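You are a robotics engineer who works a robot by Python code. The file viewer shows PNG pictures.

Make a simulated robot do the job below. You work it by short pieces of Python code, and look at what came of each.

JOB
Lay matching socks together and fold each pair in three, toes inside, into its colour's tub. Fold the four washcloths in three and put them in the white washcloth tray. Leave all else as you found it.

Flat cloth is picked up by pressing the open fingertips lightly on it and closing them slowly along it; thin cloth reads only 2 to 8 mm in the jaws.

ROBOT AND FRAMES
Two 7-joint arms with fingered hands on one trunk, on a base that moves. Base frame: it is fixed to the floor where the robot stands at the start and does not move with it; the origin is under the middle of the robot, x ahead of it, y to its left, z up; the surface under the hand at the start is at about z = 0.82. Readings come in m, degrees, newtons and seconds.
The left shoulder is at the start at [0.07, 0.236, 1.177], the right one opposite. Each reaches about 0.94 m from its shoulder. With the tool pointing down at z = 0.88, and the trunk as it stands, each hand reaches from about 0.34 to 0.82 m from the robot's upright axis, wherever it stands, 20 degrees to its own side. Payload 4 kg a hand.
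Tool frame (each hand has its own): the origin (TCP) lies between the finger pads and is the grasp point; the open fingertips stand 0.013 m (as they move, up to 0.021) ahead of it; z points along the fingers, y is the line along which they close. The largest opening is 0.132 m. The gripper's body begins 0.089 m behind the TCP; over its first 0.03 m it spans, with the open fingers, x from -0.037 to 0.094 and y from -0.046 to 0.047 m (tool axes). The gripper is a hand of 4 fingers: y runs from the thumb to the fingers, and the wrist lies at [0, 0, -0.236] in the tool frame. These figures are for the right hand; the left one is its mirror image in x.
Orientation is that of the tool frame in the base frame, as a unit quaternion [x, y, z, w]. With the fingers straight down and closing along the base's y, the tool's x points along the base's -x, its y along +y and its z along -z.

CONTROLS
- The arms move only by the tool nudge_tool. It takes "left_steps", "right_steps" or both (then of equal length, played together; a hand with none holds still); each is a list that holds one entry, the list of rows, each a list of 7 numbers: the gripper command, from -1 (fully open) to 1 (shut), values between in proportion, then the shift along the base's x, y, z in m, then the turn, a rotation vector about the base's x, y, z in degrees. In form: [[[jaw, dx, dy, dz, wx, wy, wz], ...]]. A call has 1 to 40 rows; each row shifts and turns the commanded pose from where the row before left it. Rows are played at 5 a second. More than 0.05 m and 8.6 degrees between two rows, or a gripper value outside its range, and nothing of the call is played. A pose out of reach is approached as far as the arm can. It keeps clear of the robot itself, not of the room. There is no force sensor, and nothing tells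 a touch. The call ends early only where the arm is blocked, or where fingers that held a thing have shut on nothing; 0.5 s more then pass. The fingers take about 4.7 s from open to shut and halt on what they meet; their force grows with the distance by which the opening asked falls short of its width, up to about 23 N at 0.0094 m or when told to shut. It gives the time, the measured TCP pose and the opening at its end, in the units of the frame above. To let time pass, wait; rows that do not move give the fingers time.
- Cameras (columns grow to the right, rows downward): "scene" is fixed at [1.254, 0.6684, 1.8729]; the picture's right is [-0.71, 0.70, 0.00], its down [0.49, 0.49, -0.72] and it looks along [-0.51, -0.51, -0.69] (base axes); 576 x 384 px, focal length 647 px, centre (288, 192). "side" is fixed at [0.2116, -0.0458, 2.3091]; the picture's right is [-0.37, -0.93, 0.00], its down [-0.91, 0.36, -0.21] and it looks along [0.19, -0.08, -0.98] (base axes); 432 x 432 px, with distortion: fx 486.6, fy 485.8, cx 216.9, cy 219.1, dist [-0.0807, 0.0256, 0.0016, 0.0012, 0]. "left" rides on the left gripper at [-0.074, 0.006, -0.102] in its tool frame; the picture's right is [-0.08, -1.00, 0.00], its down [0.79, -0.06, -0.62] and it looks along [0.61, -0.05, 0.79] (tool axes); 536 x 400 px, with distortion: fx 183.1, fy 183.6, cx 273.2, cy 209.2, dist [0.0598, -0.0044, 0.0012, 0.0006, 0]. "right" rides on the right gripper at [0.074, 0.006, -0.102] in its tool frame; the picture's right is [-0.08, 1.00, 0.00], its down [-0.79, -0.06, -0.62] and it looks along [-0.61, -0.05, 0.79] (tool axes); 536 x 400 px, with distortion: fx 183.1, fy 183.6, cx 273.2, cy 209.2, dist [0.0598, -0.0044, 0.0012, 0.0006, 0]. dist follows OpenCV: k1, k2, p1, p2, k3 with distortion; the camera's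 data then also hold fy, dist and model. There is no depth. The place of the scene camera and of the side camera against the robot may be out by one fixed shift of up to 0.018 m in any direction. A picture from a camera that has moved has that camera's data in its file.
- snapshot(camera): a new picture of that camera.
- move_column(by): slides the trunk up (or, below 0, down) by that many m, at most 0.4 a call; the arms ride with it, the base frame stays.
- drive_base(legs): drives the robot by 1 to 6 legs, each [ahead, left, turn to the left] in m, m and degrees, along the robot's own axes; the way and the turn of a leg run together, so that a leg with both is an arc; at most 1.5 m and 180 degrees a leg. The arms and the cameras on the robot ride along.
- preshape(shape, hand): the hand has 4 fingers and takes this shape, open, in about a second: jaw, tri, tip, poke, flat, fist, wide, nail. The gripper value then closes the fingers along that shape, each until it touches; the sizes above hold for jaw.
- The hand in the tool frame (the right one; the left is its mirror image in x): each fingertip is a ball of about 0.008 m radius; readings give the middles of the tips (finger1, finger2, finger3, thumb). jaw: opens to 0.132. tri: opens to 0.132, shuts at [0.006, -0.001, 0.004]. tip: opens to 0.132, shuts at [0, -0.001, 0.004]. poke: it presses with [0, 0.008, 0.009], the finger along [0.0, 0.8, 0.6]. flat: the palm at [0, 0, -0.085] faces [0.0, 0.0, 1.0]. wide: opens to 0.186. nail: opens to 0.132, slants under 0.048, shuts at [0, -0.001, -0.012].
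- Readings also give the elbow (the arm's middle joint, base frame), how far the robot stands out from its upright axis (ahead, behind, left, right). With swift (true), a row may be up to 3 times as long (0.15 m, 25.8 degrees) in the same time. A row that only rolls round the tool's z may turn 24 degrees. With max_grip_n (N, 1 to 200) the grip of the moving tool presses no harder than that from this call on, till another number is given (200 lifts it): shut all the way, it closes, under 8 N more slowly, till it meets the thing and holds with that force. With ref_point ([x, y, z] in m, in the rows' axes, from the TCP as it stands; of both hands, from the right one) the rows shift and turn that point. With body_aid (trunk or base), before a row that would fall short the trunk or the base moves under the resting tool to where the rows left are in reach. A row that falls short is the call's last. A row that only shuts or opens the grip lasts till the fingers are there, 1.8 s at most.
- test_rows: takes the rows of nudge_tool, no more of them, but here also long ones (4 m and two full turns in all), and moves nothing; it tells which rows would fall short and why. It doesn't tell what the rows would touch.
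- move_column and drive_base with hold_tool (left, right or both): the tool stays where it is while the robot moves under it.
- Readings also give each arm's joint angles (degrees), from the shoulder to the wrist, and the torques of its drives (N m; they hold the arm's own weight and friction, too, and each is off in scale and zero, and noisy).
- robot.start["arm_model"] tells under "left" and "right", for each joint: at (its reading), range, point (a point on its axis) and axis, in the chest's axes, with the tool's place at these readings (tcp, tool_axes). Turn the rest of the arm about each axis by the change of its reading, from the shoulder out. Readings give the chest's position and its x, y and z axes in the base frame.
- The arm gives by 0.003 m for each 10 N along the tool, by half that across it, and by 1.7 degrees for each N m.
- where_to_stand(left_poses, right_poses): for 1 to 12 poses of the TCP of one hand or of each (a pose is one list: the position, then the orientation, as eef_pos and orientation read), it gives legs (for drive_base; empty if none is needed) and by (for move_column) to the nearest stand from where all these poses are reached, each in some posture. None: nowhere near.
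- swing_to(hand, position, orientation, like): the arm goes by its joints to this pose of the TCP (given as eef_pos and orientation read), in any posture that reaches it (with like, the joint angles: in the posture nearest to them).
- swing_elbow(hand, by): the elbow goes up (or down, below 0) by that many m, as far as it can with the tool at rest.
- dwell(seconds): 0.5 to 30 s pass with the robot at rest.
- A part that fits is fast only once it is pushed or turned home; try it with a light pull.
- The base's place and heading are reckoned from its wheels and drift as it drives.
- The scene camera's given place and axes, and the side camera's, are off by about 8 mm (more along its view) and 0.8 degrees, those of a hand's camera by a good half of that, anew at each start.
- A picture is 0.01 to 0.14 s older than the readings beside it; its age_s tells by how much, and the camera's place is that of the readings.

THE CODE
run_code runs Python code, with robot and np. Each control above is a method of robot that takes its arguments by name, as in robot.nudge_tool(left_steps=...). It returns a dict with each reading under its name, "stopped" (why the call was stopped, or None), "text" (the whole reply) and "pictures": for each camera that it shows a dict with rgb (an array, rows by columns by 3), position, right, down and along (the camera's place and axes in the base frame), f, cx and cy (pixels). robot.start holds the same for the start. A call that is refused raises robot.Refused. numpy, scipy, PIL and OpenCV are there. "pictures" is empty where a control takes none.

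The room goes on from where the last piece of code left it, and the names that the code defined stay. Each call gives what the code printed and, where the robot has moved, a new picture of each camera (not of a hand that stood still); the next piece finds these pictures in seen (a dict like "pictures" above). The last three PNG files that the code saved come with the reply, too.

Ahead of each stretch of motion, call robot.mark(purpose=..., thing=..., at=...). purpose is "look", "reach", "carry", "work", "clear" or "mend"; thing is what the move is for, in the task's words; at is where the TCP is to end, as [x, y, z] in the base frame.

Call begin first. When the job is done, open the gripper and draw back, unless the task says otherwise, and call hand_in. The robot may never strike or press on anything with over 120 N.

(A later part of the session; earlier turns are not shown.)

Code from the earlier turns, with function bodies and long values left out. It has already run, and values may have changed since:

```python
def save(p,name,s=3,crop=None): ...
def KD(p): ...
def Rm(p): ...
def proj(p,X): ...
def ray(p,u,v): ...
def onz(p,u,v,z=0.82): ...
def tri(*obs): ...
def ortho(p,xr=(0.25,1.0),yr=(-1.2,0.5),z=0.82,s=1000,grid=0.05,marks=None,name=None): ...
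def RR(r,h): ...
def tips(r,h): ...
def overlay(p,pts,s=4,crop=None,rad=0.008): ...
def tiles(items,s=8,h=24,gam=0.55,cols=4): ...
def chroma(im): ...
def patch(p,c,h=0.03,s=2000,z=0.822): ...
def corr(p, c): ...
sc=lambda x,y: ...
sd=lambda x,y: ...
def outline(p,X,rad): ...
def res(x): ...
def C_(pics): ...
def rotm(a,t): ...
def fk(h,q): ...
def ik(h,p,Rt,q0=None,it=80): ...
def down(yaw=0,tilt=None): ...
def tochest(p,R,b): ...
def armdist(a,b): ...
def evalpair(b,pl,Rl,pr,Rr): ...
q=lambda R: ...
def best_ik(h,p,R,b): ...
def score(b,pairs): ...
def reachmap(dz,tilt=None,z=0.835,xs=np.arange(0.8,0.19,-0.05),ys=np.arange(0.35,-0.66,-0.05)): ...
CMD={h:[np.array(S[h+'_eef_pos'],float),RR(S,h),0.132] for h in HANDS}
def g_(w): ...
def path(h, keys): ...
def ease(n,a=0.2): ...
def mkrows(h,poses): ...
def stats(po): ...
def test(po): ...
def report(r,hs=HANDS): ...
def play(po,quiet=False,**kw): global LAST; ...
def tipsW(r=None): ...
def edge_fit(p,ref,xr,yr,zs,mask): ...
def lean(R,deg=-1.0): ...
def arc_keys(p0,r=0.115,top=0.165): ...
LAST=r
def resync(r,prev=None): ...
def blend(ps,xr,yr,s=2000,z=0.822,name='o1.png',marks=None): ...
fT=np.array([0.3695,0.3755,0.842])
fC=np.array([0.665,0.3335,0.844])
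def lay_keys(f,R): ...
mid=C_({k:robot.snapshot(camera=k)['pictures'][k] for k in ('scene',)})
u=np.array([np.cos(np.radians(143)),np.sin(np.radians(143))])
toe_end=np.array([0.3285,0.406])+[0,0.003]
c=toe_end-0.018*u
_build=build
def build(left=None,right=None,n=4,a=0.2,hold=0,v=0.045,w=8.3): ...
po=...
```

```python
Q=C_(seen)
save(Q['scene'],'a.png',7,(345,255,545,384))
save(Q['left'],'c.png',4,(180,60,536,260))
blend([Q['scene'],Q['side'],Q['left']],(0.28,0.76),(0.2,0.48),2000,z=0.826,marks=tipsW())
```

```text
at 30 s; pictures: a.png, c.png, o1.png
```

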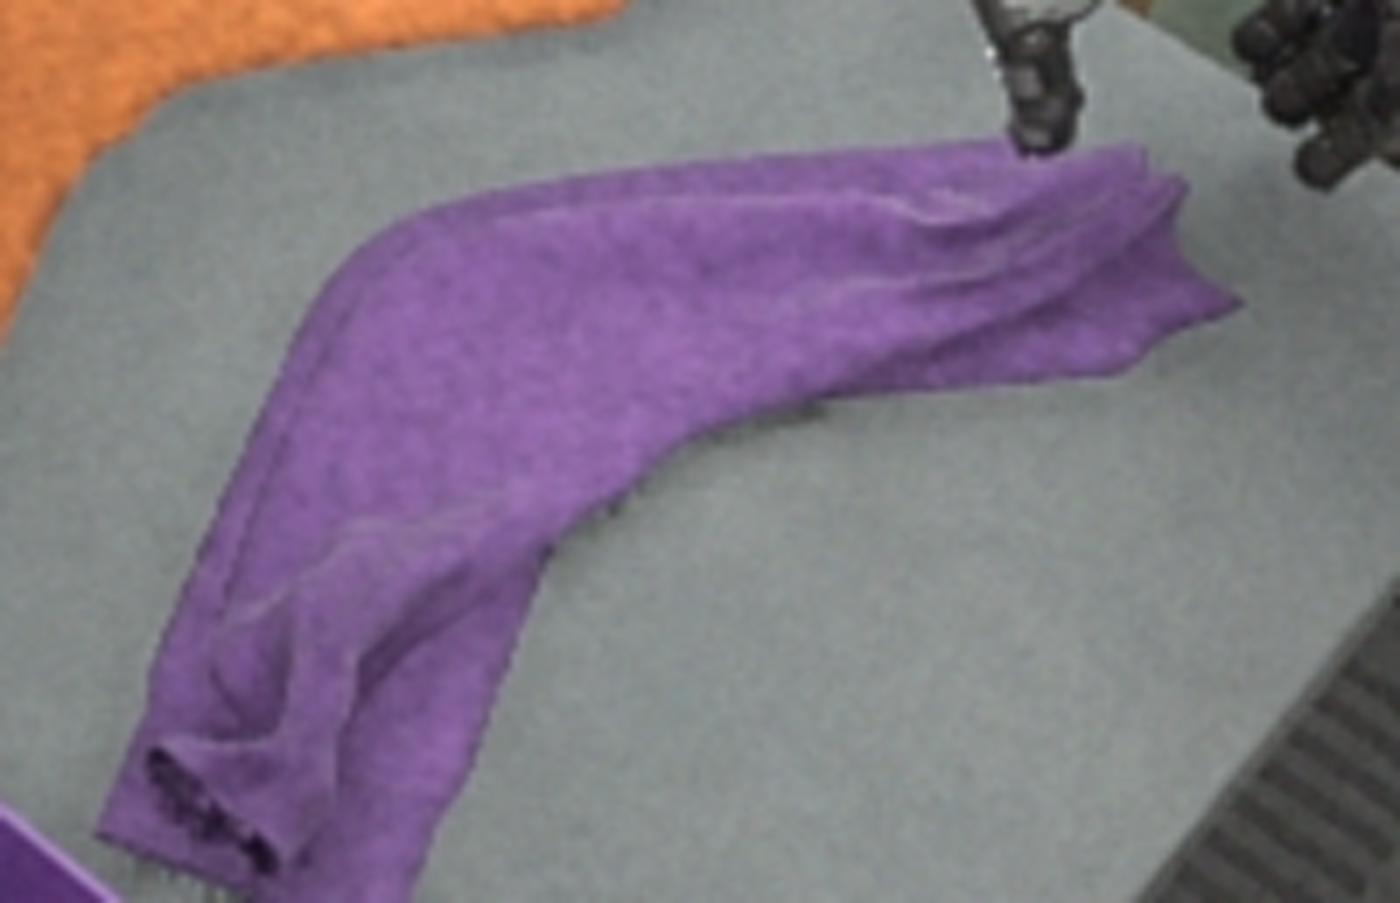

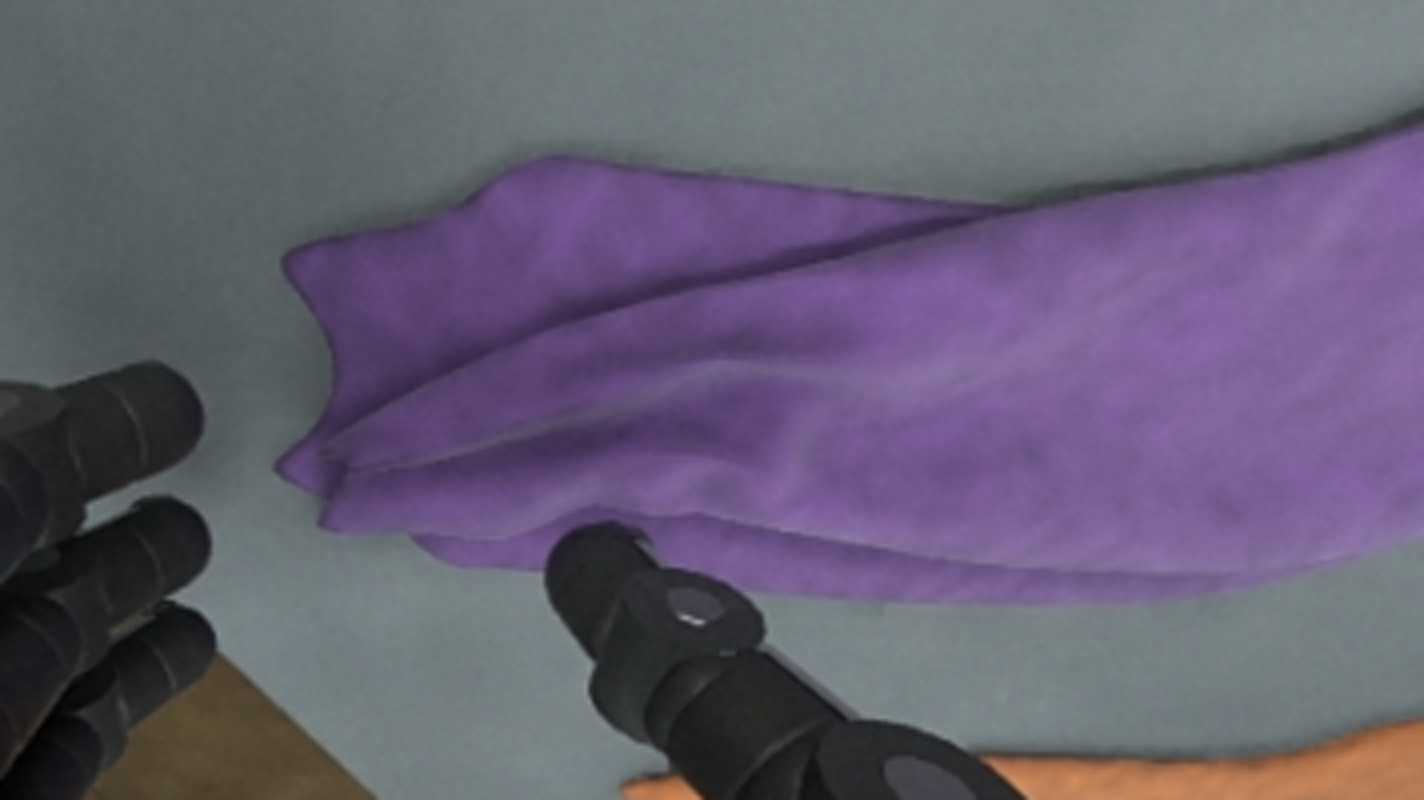

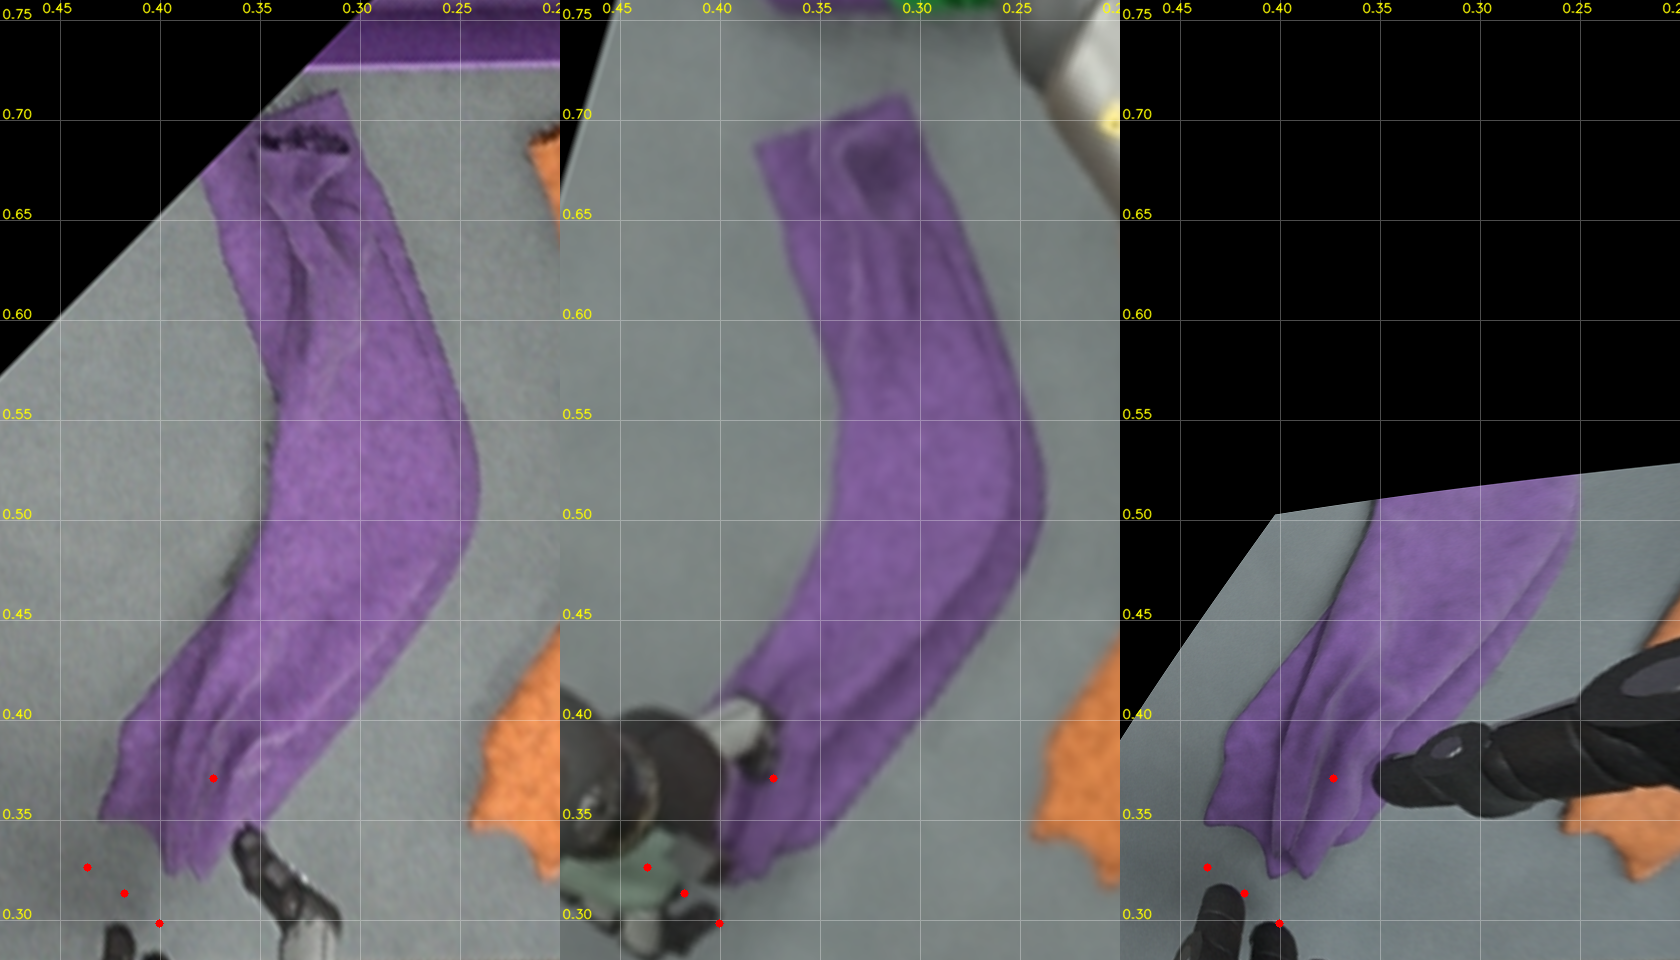

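```python
def ydir(yaw): return np.array([-np.sin(np.radians(yaw)),np.cos(np.radians(yaw))])
u=ydir(53); acr=np.array([0.6,0.8])
c=np.array([0.3429,0.3982])-0.007*acr-0.001*u
R=lean(down(53),7)
r=play(build(left=[(0.6,[*c,0.848],R,0.05),(1,[*c,0.8355],R,0.05)],n=6,a=0.3))
sn=C_(robot.snapshot(camera='left')['pictures']); save(sn['left'],'a.png',3,(130,80,480,320))
```

```text
left [0.3381, 0.3909, 0.8365] err mm [-1.4 -1.1  1. ] deg [ 0.3  0.1 -0.3] w 0.0509
   tips [[-0.023, 0.0328, 0.0041], [0.0009, 0.0333, 0.0054], [0.0239, 0.0329, 0.0049], [-0.0003, -0.0335, 0.0028]] 
   q [109.3, 12.4, -114.5, 134.3, -61.7, -6.8, -9.4] tau [15.32, 2.08, 6.38, -0.79, 0.12, -0.17, -0.14]
t 31.1 base [0.0029, 0.362, -0.1] chest [0.0044, 0.3616, 1.1781] stopped None
at 31 s; pictures: scene, left, side, a.png
```

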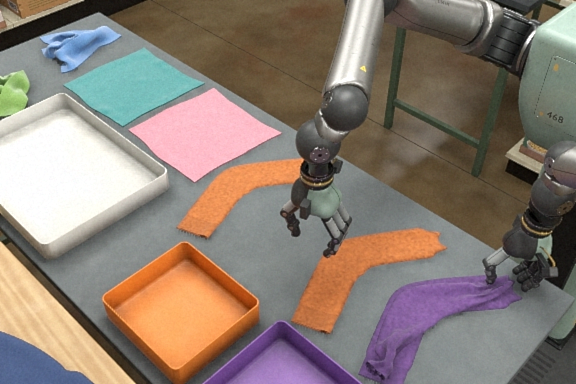

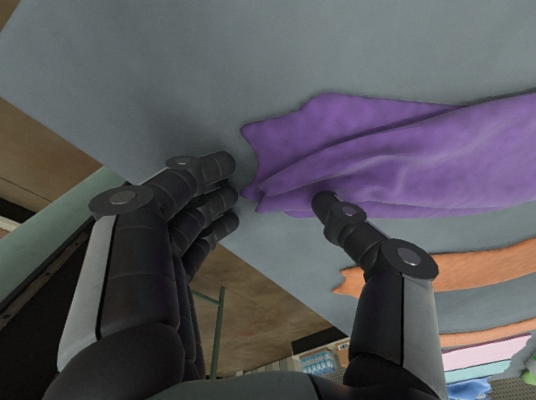

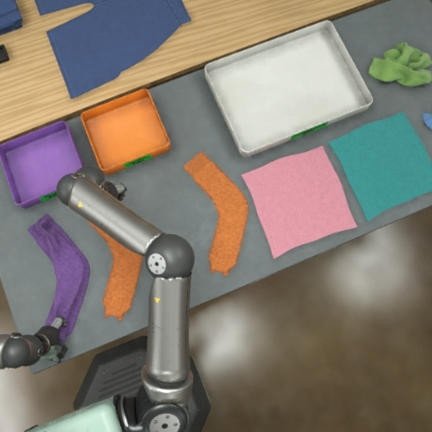

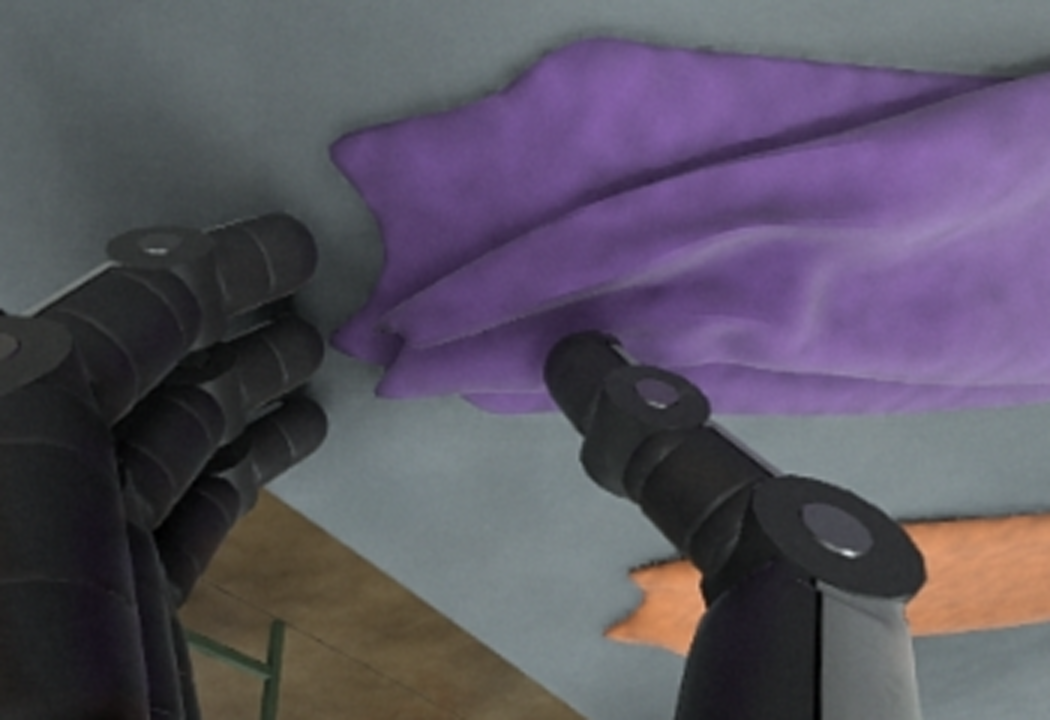

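```python
c2=c-0.023*u
r=play(build(left=[(0.1,[*c,0.8343],None,0.05),(1,[*c2,0.8335],None,0.0)],n=11,a=0,hold=2),max_grip_n=12)
sn=C_(robot.snapshot(camera='left')['pictures']); save(sn['left'],'a.png',3,(130,80,480,320))
sn=C_(robot.snapshot(camera='scene')['pictures']); save(sn['scene'],'c.png',7,(426,230,576,340))
```

```text
left [0.3571, 0.3768, 0.8338] err mm [-0.8 -1.4  0.3] deg [ 0.2  0.1 -0.3] w 0.0086
   tips [[-0.0231, 0.0081, 0.0034], [-0.0004, 0.0106, 0.0034], [0.0226, 0.0079, 0.0028], [0.0006, -0.0069, -0.0001]] 
   q [108.5, 11.2, -114.4, 129.6, -61.5, -5.4, -12.4] tau [16.44, 2.36, 7.24, -0.15, 0.18, -0.09, -0.07]
t 34.8 base [0.0029, 0.362, -0.1] chest [0.0043, 0.3618, 1.1781] stopped None
at 35 s; pictures: scene, left, side, a.png, c.png
```

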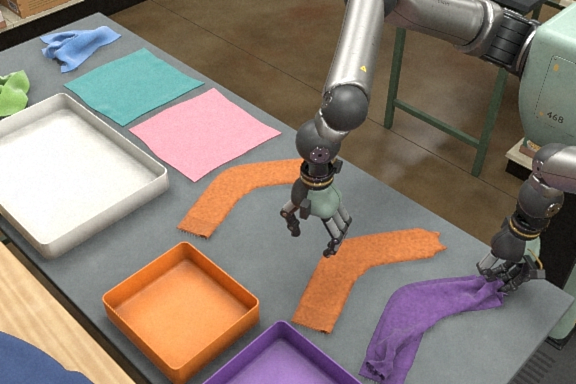

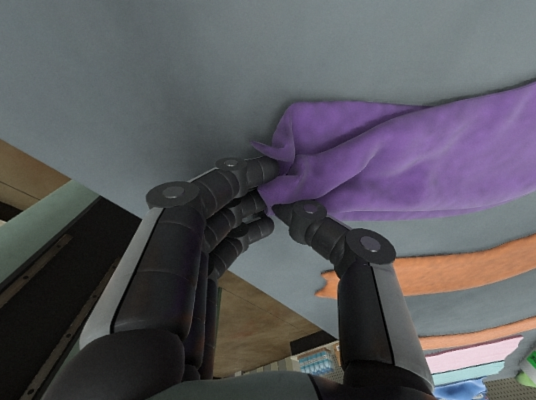

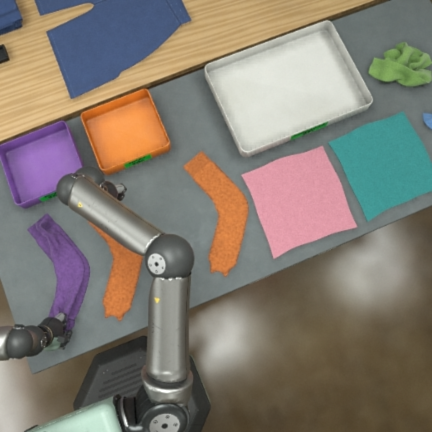

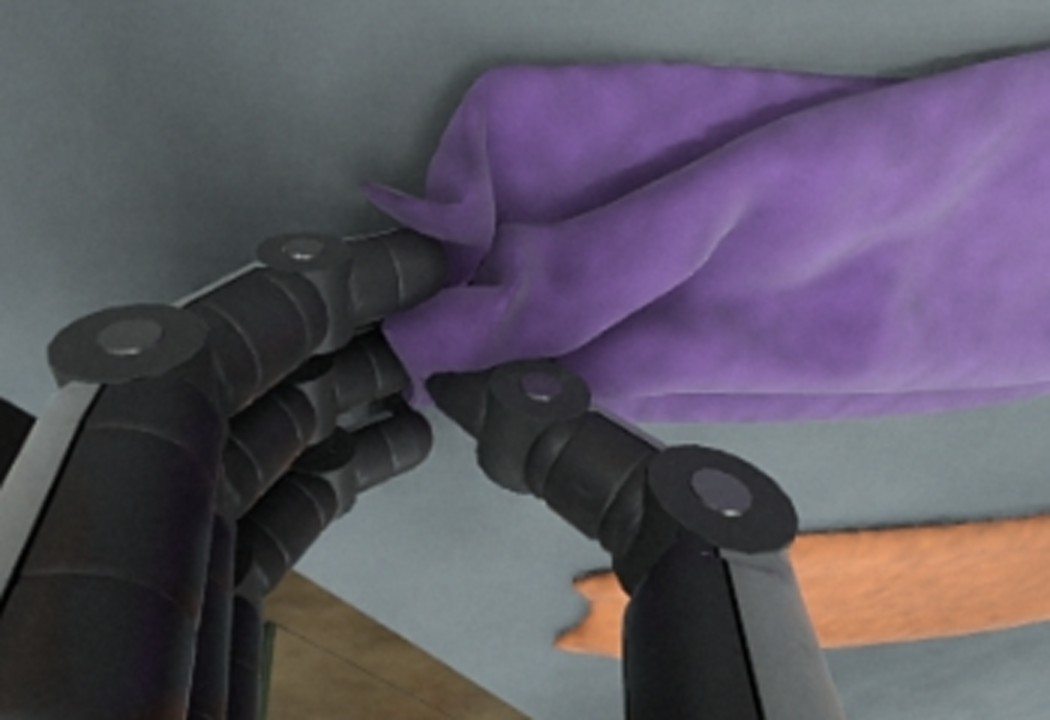

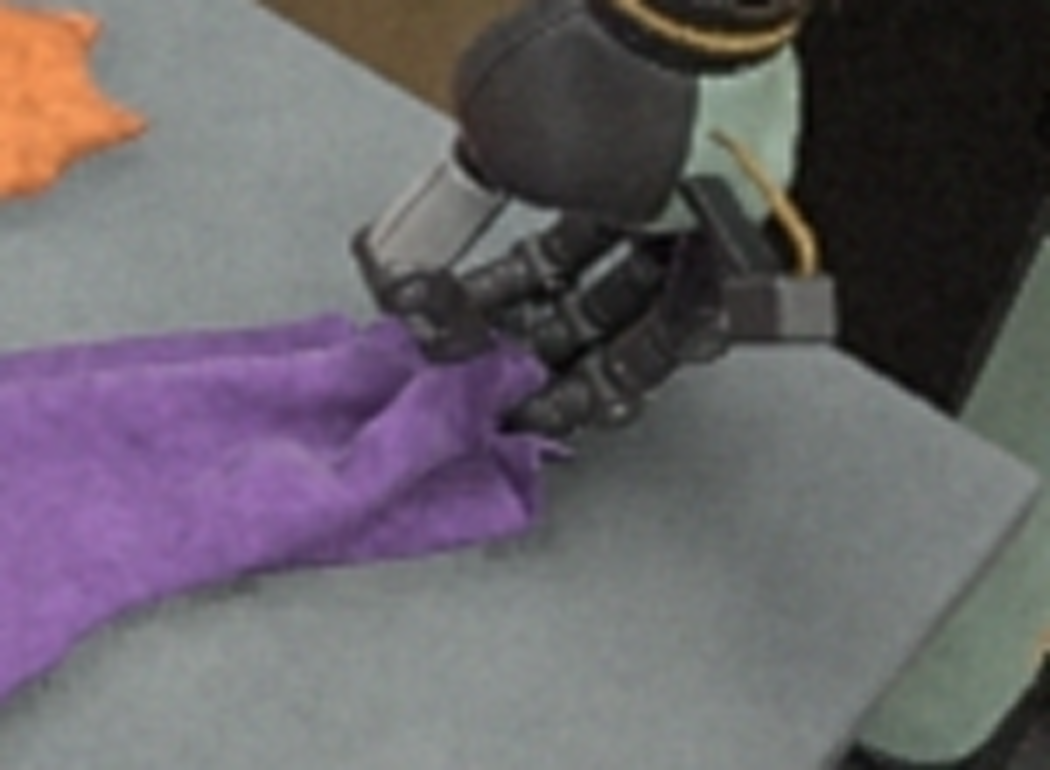

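```python
robot.mark(purpose='work',thing='fold toes of the purple pair in',at=[0.525,0.312,0.85])
po=build(left=[(0.4,[0.372,0.369,0.878],lean(down(56),4),None),(1,[0.435,0.342,0.922],lean(down(62),-8),None)],n=8,a=0.25)
r=play(po)
sn=C_(robot.snapshot(camera='scene')['pictures']); save(sn['scene'],'c.png',6,(366,200,576,370))
```

```text
left [0.4349, 0.3412, 0.9217] err mm [-0.1 -0.8 -0.3] deg [ 0.2 -0.  -0.1] w 0.0027
   tips [[-0.0229, 0.0027, 0.0029], [-0.0004, 0.0119, 0.0054], [0.0231, 0.0035, 0.0031], [-0.0004, -0.0061, 0.0011]] 
   q [116.2, 3.4, -110.6, 100.2, -70.3, 29.6, -22.8] tau [18.08, 4.13, 7.66, -2.68, 0.07, 0.13, -0.14]
t 37.5 base [0.0029, 0.362, -0.1] chest [0.0049, 0.3615, 1.1762] stopped None
at 38 s; pictures: scene, left, side, c.png
```

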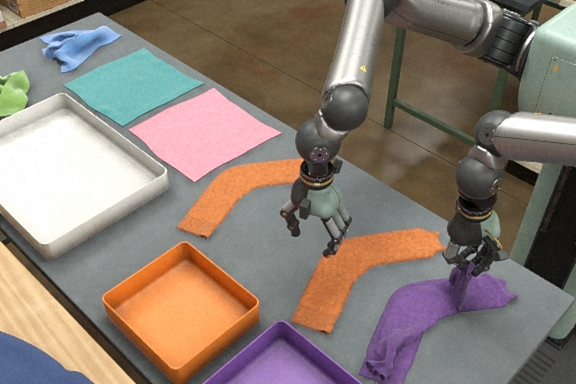

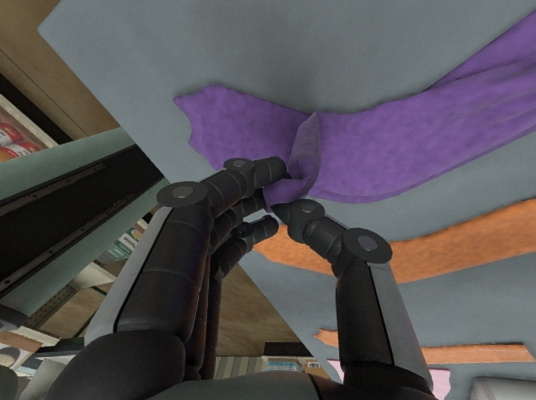

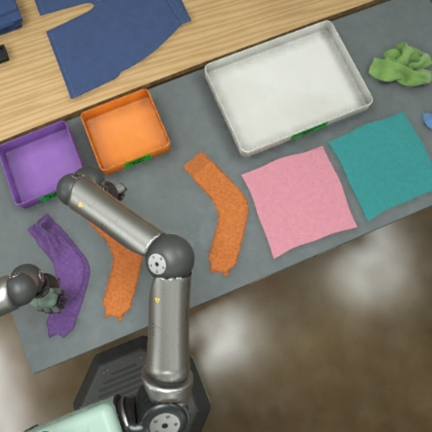

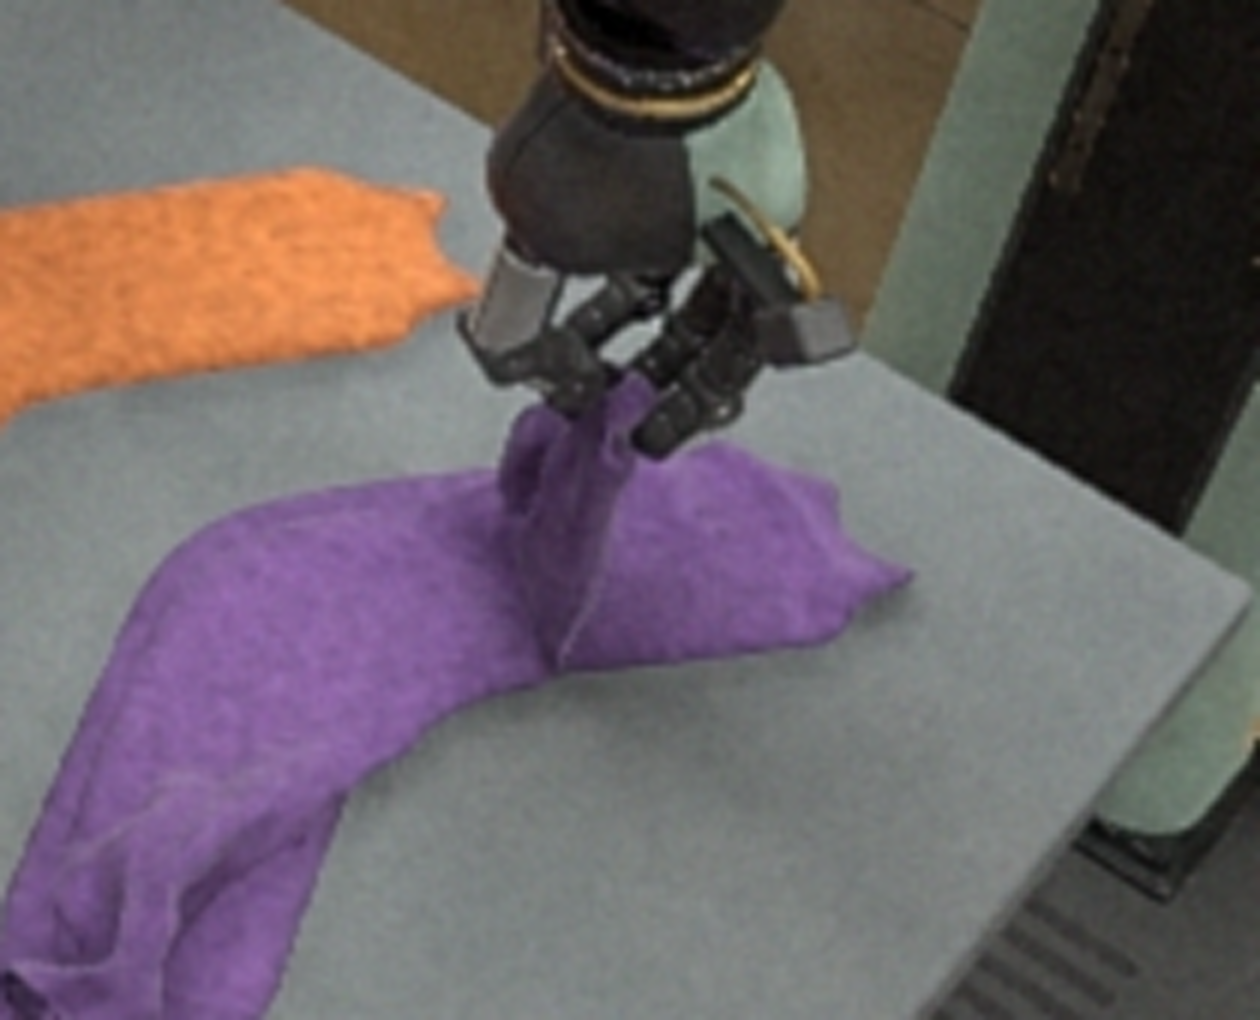

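```python
po=build(left=[(0.55,[0.495,0.320,0.892],lean(down(67),-20),None),(1,[0.526,0.309,0.848],lean(down(70),-28),None)],n=8,a=0.25)
r=play(po)
sn=C_(robot.snapshot(camera='scene')['pictures']); save(sn['scene'],'c.png',6,(346,200,556,370))
```

```text
left [0.5088, 0.3142, 0.8764] err mm [-17.2   5.2  28.4] deg [-1.9 -4.6 -1.8] w 0.0016
   tips [[-0.0229, 0.0027, 0.0029], [-0.0007, 0.0121, 0.0052], [0.023, 0.0021, 0.003], [-0.0004, -0.0061, 0.0011]] 
   q [109.0, -22.1, -138.9, 54.5, -70.7, 64.1, -44.0] tau [21.31, 4.82, 3.44, -4.78, -0.28, 0.29, -0.04]
t 39.2 base [0.0029, 0.3619, -0.1] chest [0.0047, 0.3616, 1.1773] stopped None
at 39 s; pictures: scene, left, side, c.png
```

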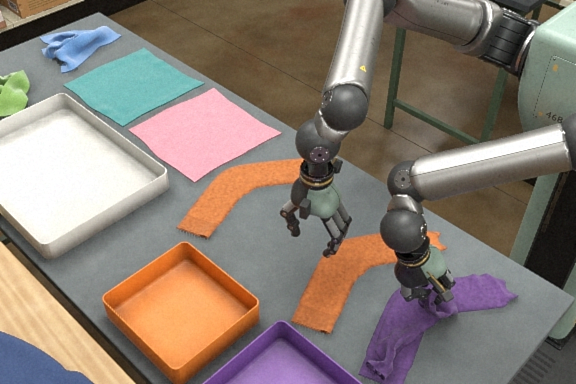

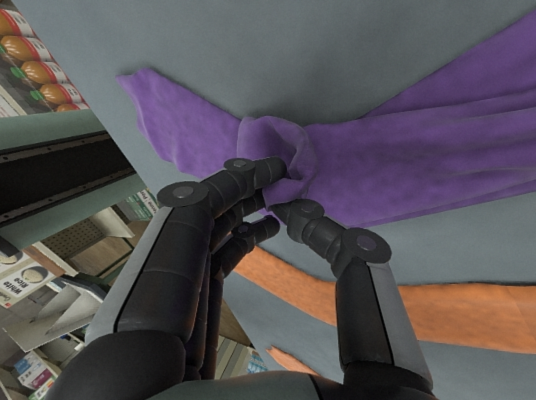

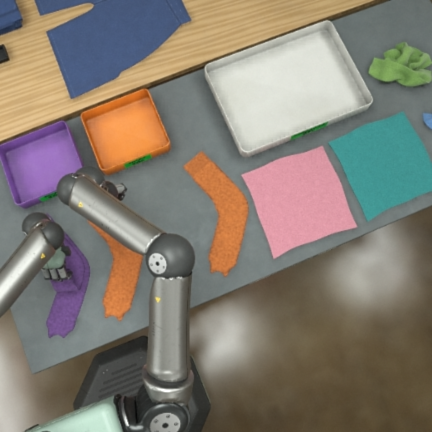

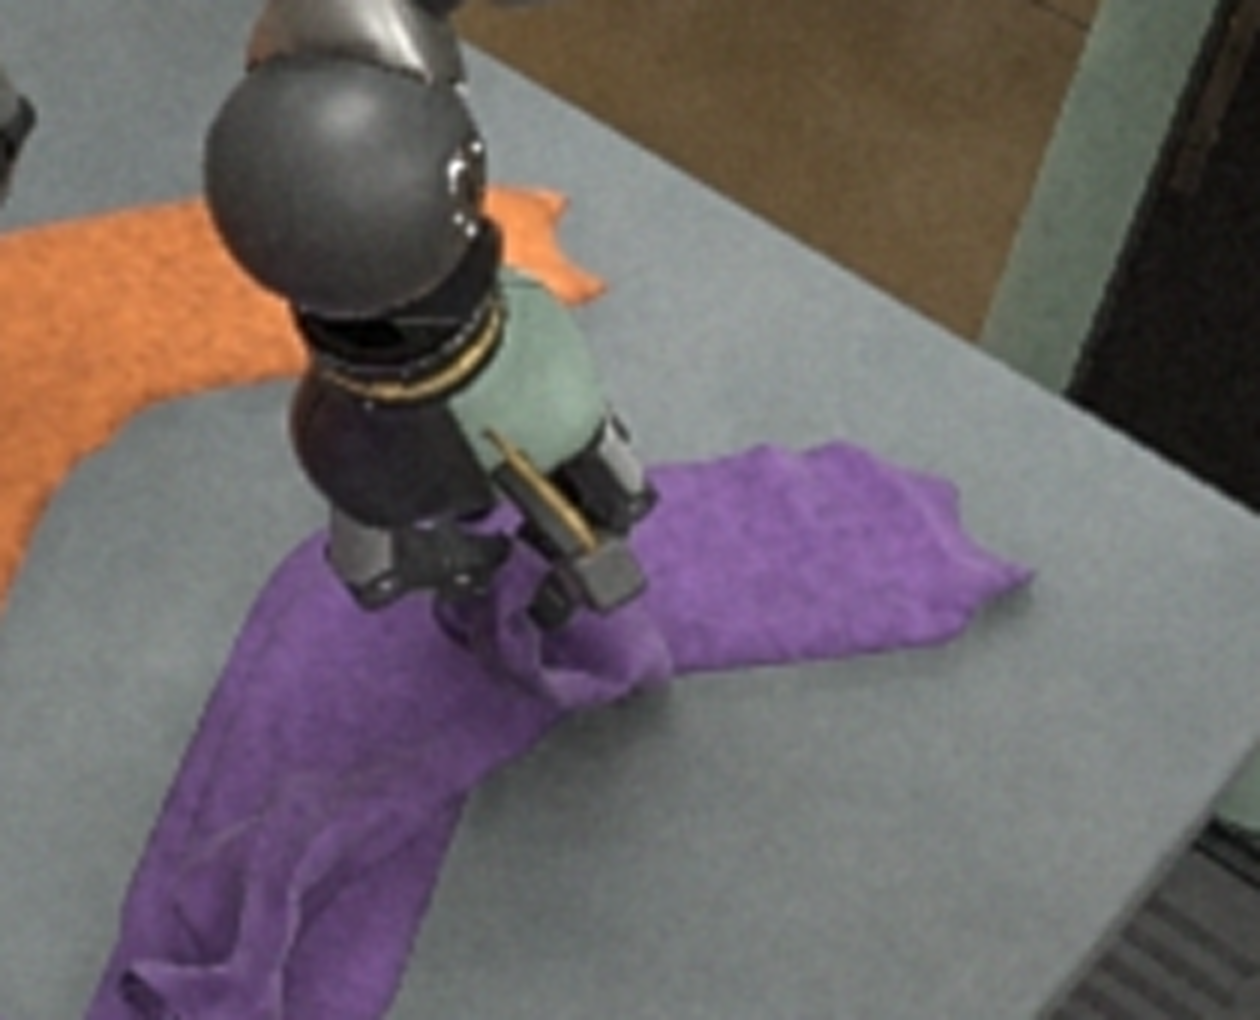

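```python
print(LAST['text'][:500])
def sync(h,r=None):
    r=r or LAST; CMD[h][0]=np.array(r[h+'_eef_pos'],float); CMD[h][1]=RR(r,h)
sync('left')
Q=C_(seen)
blend([Q['scene'],Q['side'],Q['left']],(0.3,0.66),(0.2,0.45),2200,z=0.83,marks=tipsW())
po=build(left=[(0.5,[0.525,0.31,0.865],lean(down(70),-15),None),(1,[0.535,0.306,0.848],lean(down(70),-10),None)],n=5,a=0.25)
_=test(po)
```

```text
time: 39.2
left_eef_pos: [0.5088, 0.3142, 0.8764]
left_orientation: [-0.549, 0.811, 0.165, -0.113]
left_gripper_width: 0.0016
left_shape: jaw
left_fingertips: [[-0.0229, 0.0027, 0.0029], [-0.0007, 0.0121, 0.0052], [0.023, 0.0021, 0.003], [-0.0004, -0.0061, 0.0011]]
left_joint angles: [109.0, -22.1, -138.9, 54.5, -70.7, 64.1, -44.0]
left_joint torques: [21.31, 4.82, 3.44, -4.78, -0.28, 0.29, -0.04]
left_elbow: [0.375, 0.4479, 1.258]
left hand out of reach, approached as far as the arm can: row 6 
left 5 rows, max step 0.011 m 4.4 deg
every row is in reach
left fingertips at the last pose, as now bent (base frame): [[0.539, 0.329, 0.846], [0.522, 0.31, 0.845], [0.524, 0.285, 0.846], [0.54, 0.304, 0.846]]
at 39 s; pictures: scene, side, o1.png
```

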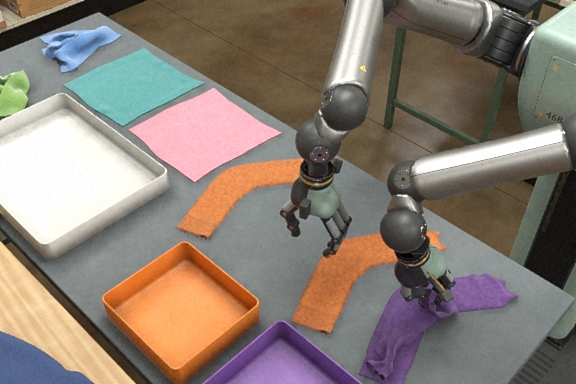

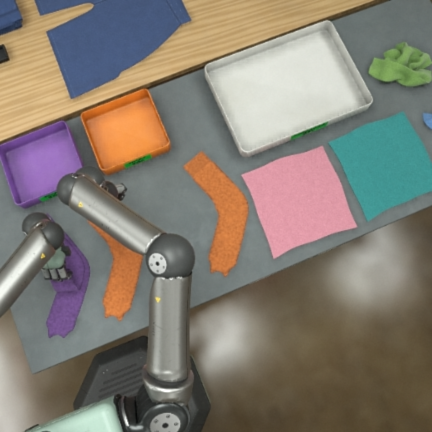

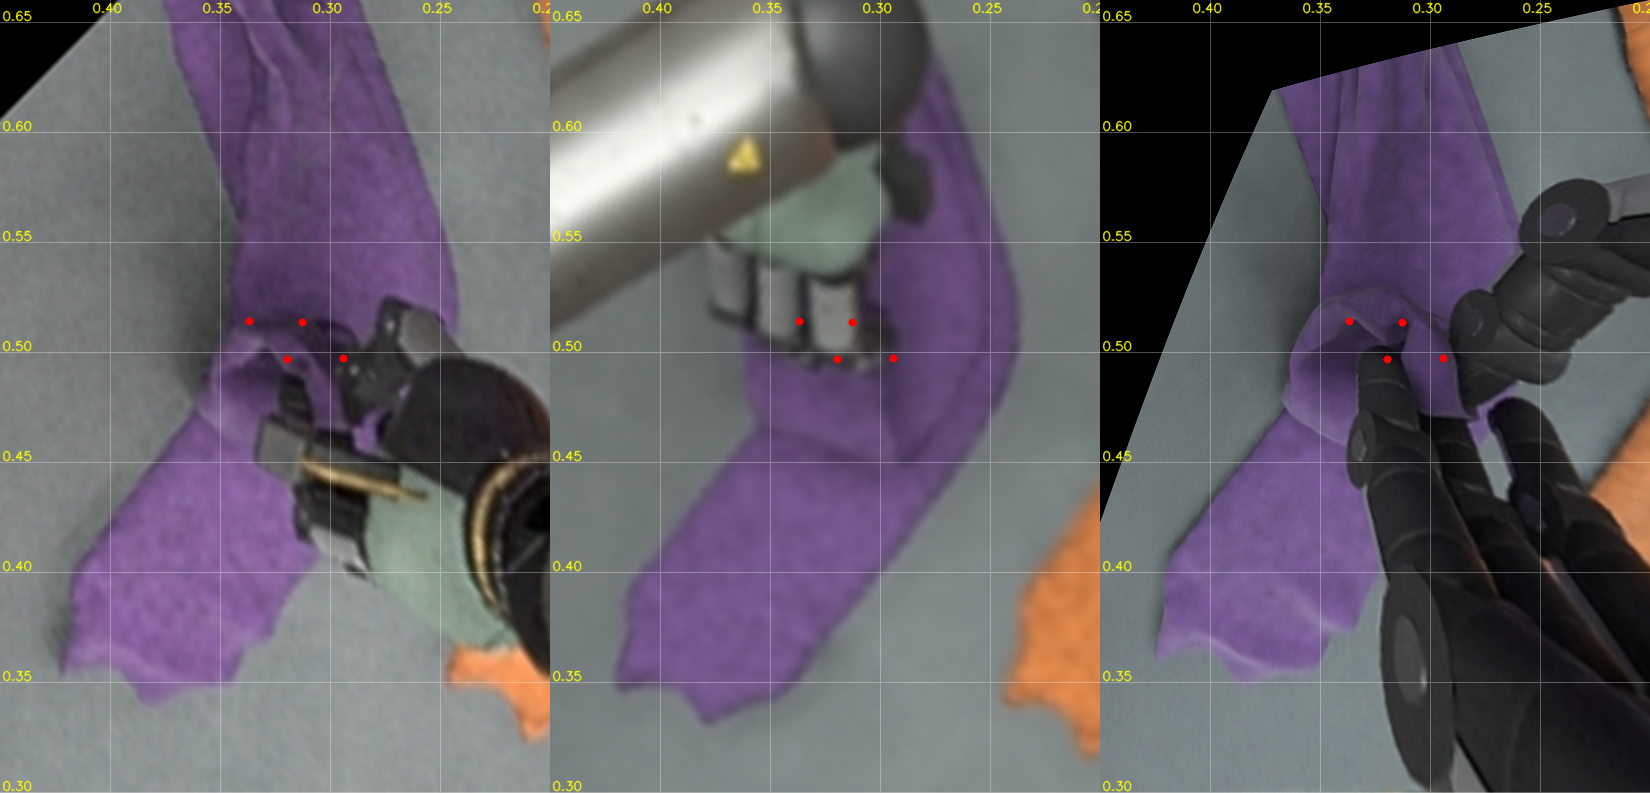

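```python
def feasible(po):
    r=robot.test_rows(**{h+'_steps':[mkrows(h,po[h])] for h in po})
    ok='every row is in reach' in r['text']
    if not ok: print(r['text'])
    return ok
_play=play
def play(po,quiet=False,check=True,**kw):
    if check and not feasible(po): raise RuntimeError('not in reach')
    r=_play(po,quiet=quiet,**kw)
    if 'out of reach' in r['text'] or 'short' in r['text']:
        print('!!',r['text'][-900:])
        for h in po: sync(h,r)
    return r
po=build(left=[(0.55,[0.535,0.305,0.868],lean(down(70),-14),None),(1,[0.550,0.300,0.848],lean(down(70),-9),None)],n=5,a=0.25)
r=play(po)
sn=C_(robot.snapshot(camera='left')['pictures']); save(sn['left'],'a.png',3,(100,80,450,320))
po=build(left=[(0.5,[0.554,0.299,0.85],None,0.025),(1,[0.556,0.299,0.885],lean(down(68),-4),0.05)],n=9,a=0.15)
r=play(po)
sn=C_(robot.snapshot(camera='scene')['pictures']); save(sn['scene'],'c.png',6,(346,200,556,370))
```

```text
left [0.5501, 0.2997, 0.8486] err mm [ 0.1 -0.3  0.6] deg [0.  0.1 0.1] w 0.0013
   tips [[-0.0229, 0.0027, 0.0029], [-0.0007, 0.0121, 0.0052], [0.023, 0.0021, 0.003], [-0.0004, -0.0061, 0.0011]] 
   q [106.4, -14.0, -127.5, 61.4, -65.3, 40.7, -34.2] tau [22.01, 3.97, 5.56, -3.64, 0.08, 0.03, -0.09]
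t 40.8 base [0.0029, 0.362, -0.1] chest [0.0048, 0.3616, 1.1773] stopped None
left [0.556, 0.2979, 0.8854] err mm [-0.  -1.1  0.4] deg [ 0.2  0.1 -0. ] w 0.0452
   tips [[-0.023, 0.0319, 0.0053], [0.0002, 0.0318, 0.0055], [0.0236, 0.0323, 0.0049], [-0.0006, -0.0319, 0.0044]] 
   q [111.3, -10.0, -123.1, 68.8, -64.9, 35.6, -32.7] tau [20.84, 4.0, 5.68, -4.35, -0.01, 0.19, -0.13]
t 43.1 base [0.0029, 0.362, -0.1] chest [0.0049, 0.3615, 1.1772] stopped None
at 44 s; pictures: scene, left, side, a.png, c.png
```

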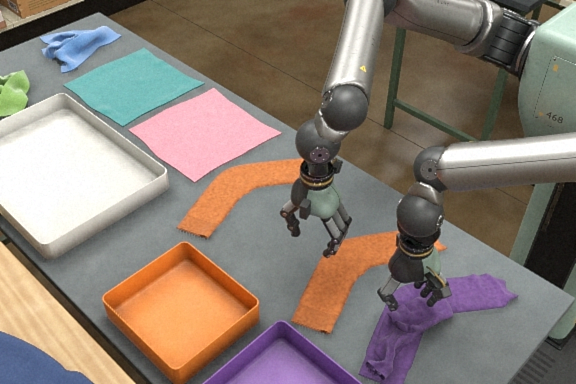

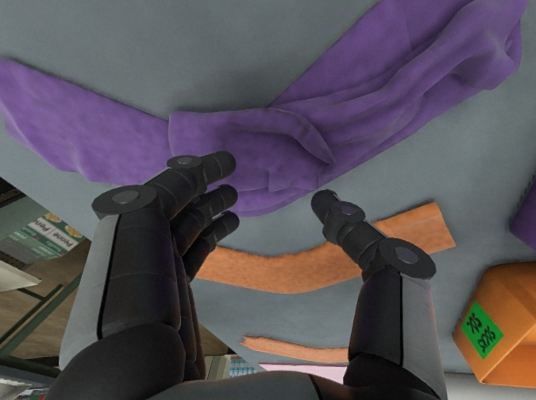

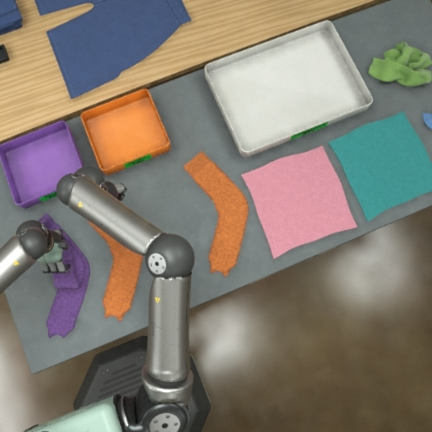

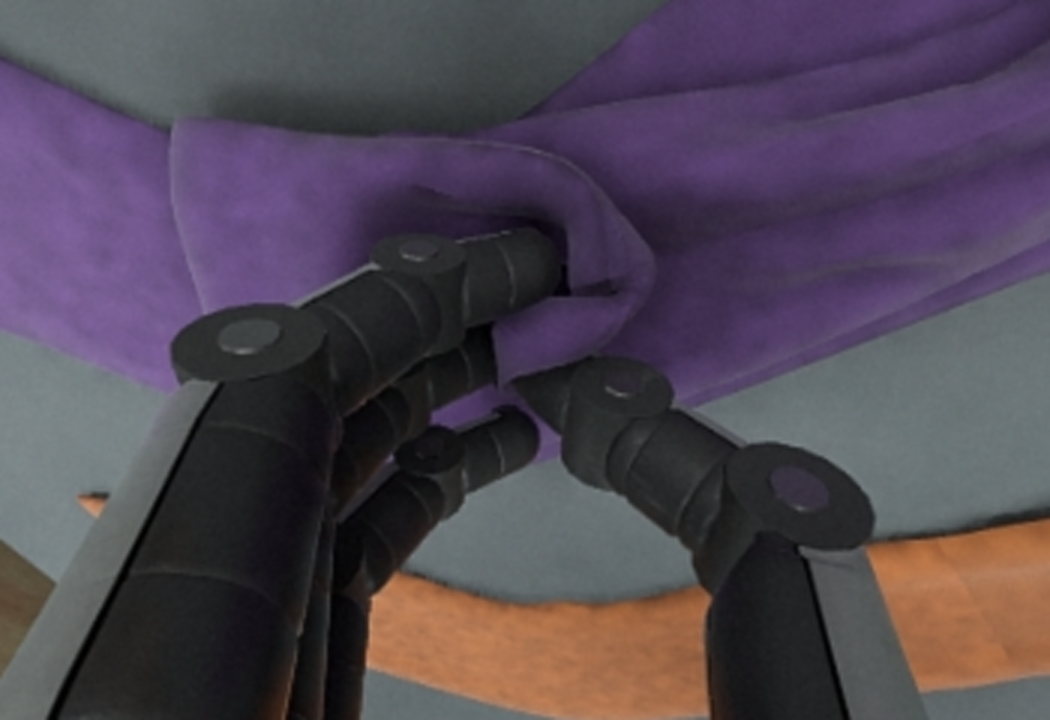

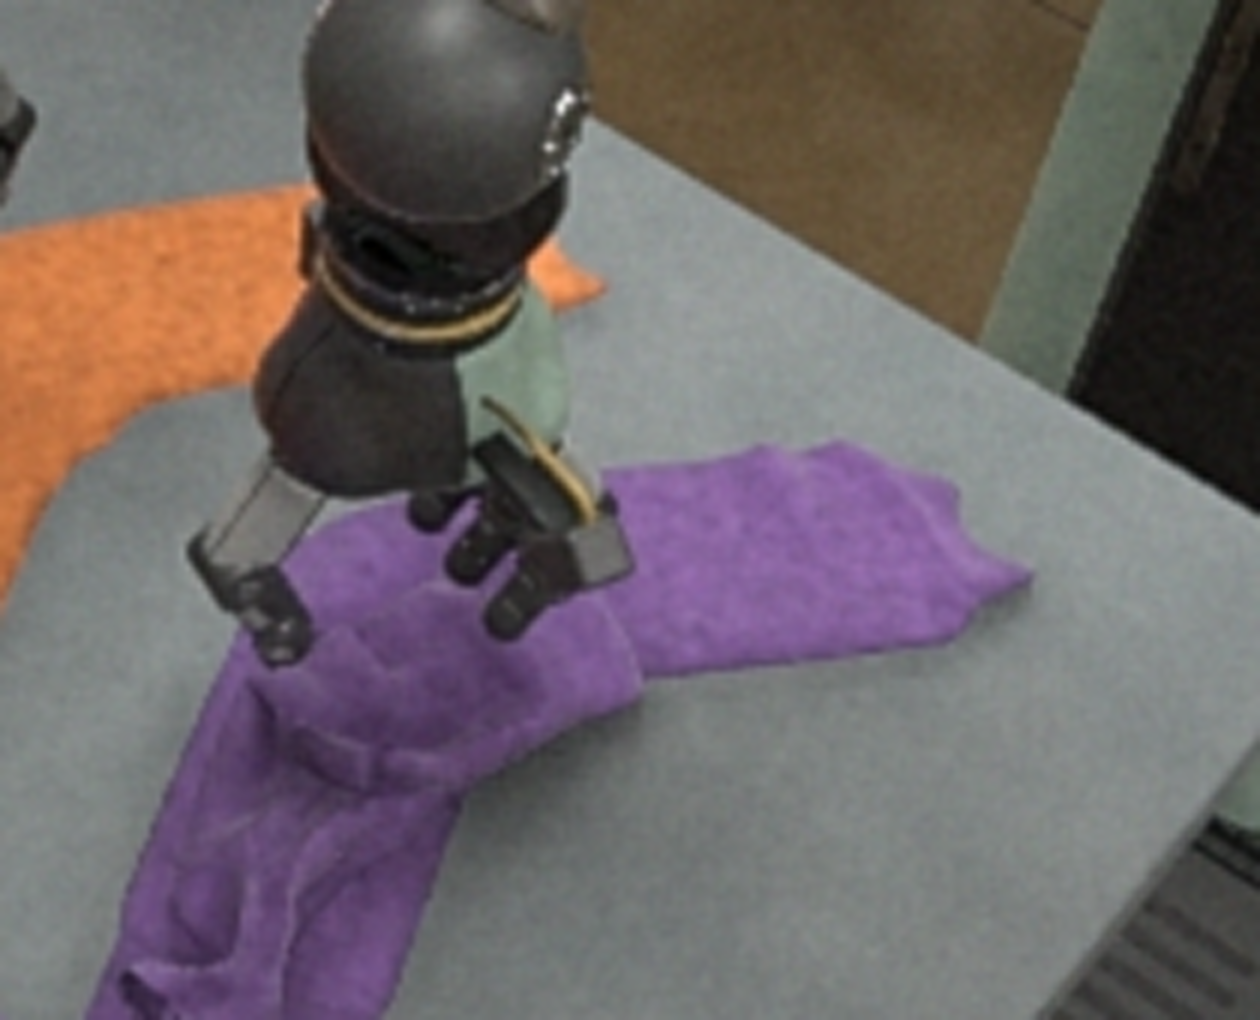

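```python
u=ydir(57)
c=np.array([0.342,0.405])-0.020*u
robot.mark(purpose='reach',thing='toe of the lower purple sock',at=[*c,0.832])
r=play(build(left=[(0.5,[0.44,0.35,0.895],lean(down(61),0),0.05),(1,[*c,0.852],lean(down(57),1),0.05)],n=9,a=0.3))
Q=C_(robot.snapshot(camera='left')['pictures'])
blend([Q['left']],(0.28,0.5),(0.28,0.48),4000,z=0.822,marks=tipsW())
```

```text
left [0.3584, 0.3946, 0.8526] err mm [-0.4  0.5  0.6] deg [0.4 0.2 0.1] w 0.0492
   tips [[-0.0231, 0.0329, 0.0048], [-0.0006, 0.0334, 0.005], [0.0227, 0.0327, 0.0054], [-0.0009, -0.0332, 0.0039]] 
   q [112.6, 12.4, -114.8, 127.7, -61.5, 5.1, -10.7] tau [16.88, 1.7, 7.3, -1.19, 0.1, 0.12, -0.12]
t 45.8 base [0.0029, 0.362, -0.1] chest [0.0045, 0.3621, 1.1782] stopped None
at 46 s; pictures: scene, left, side, o1.png
```

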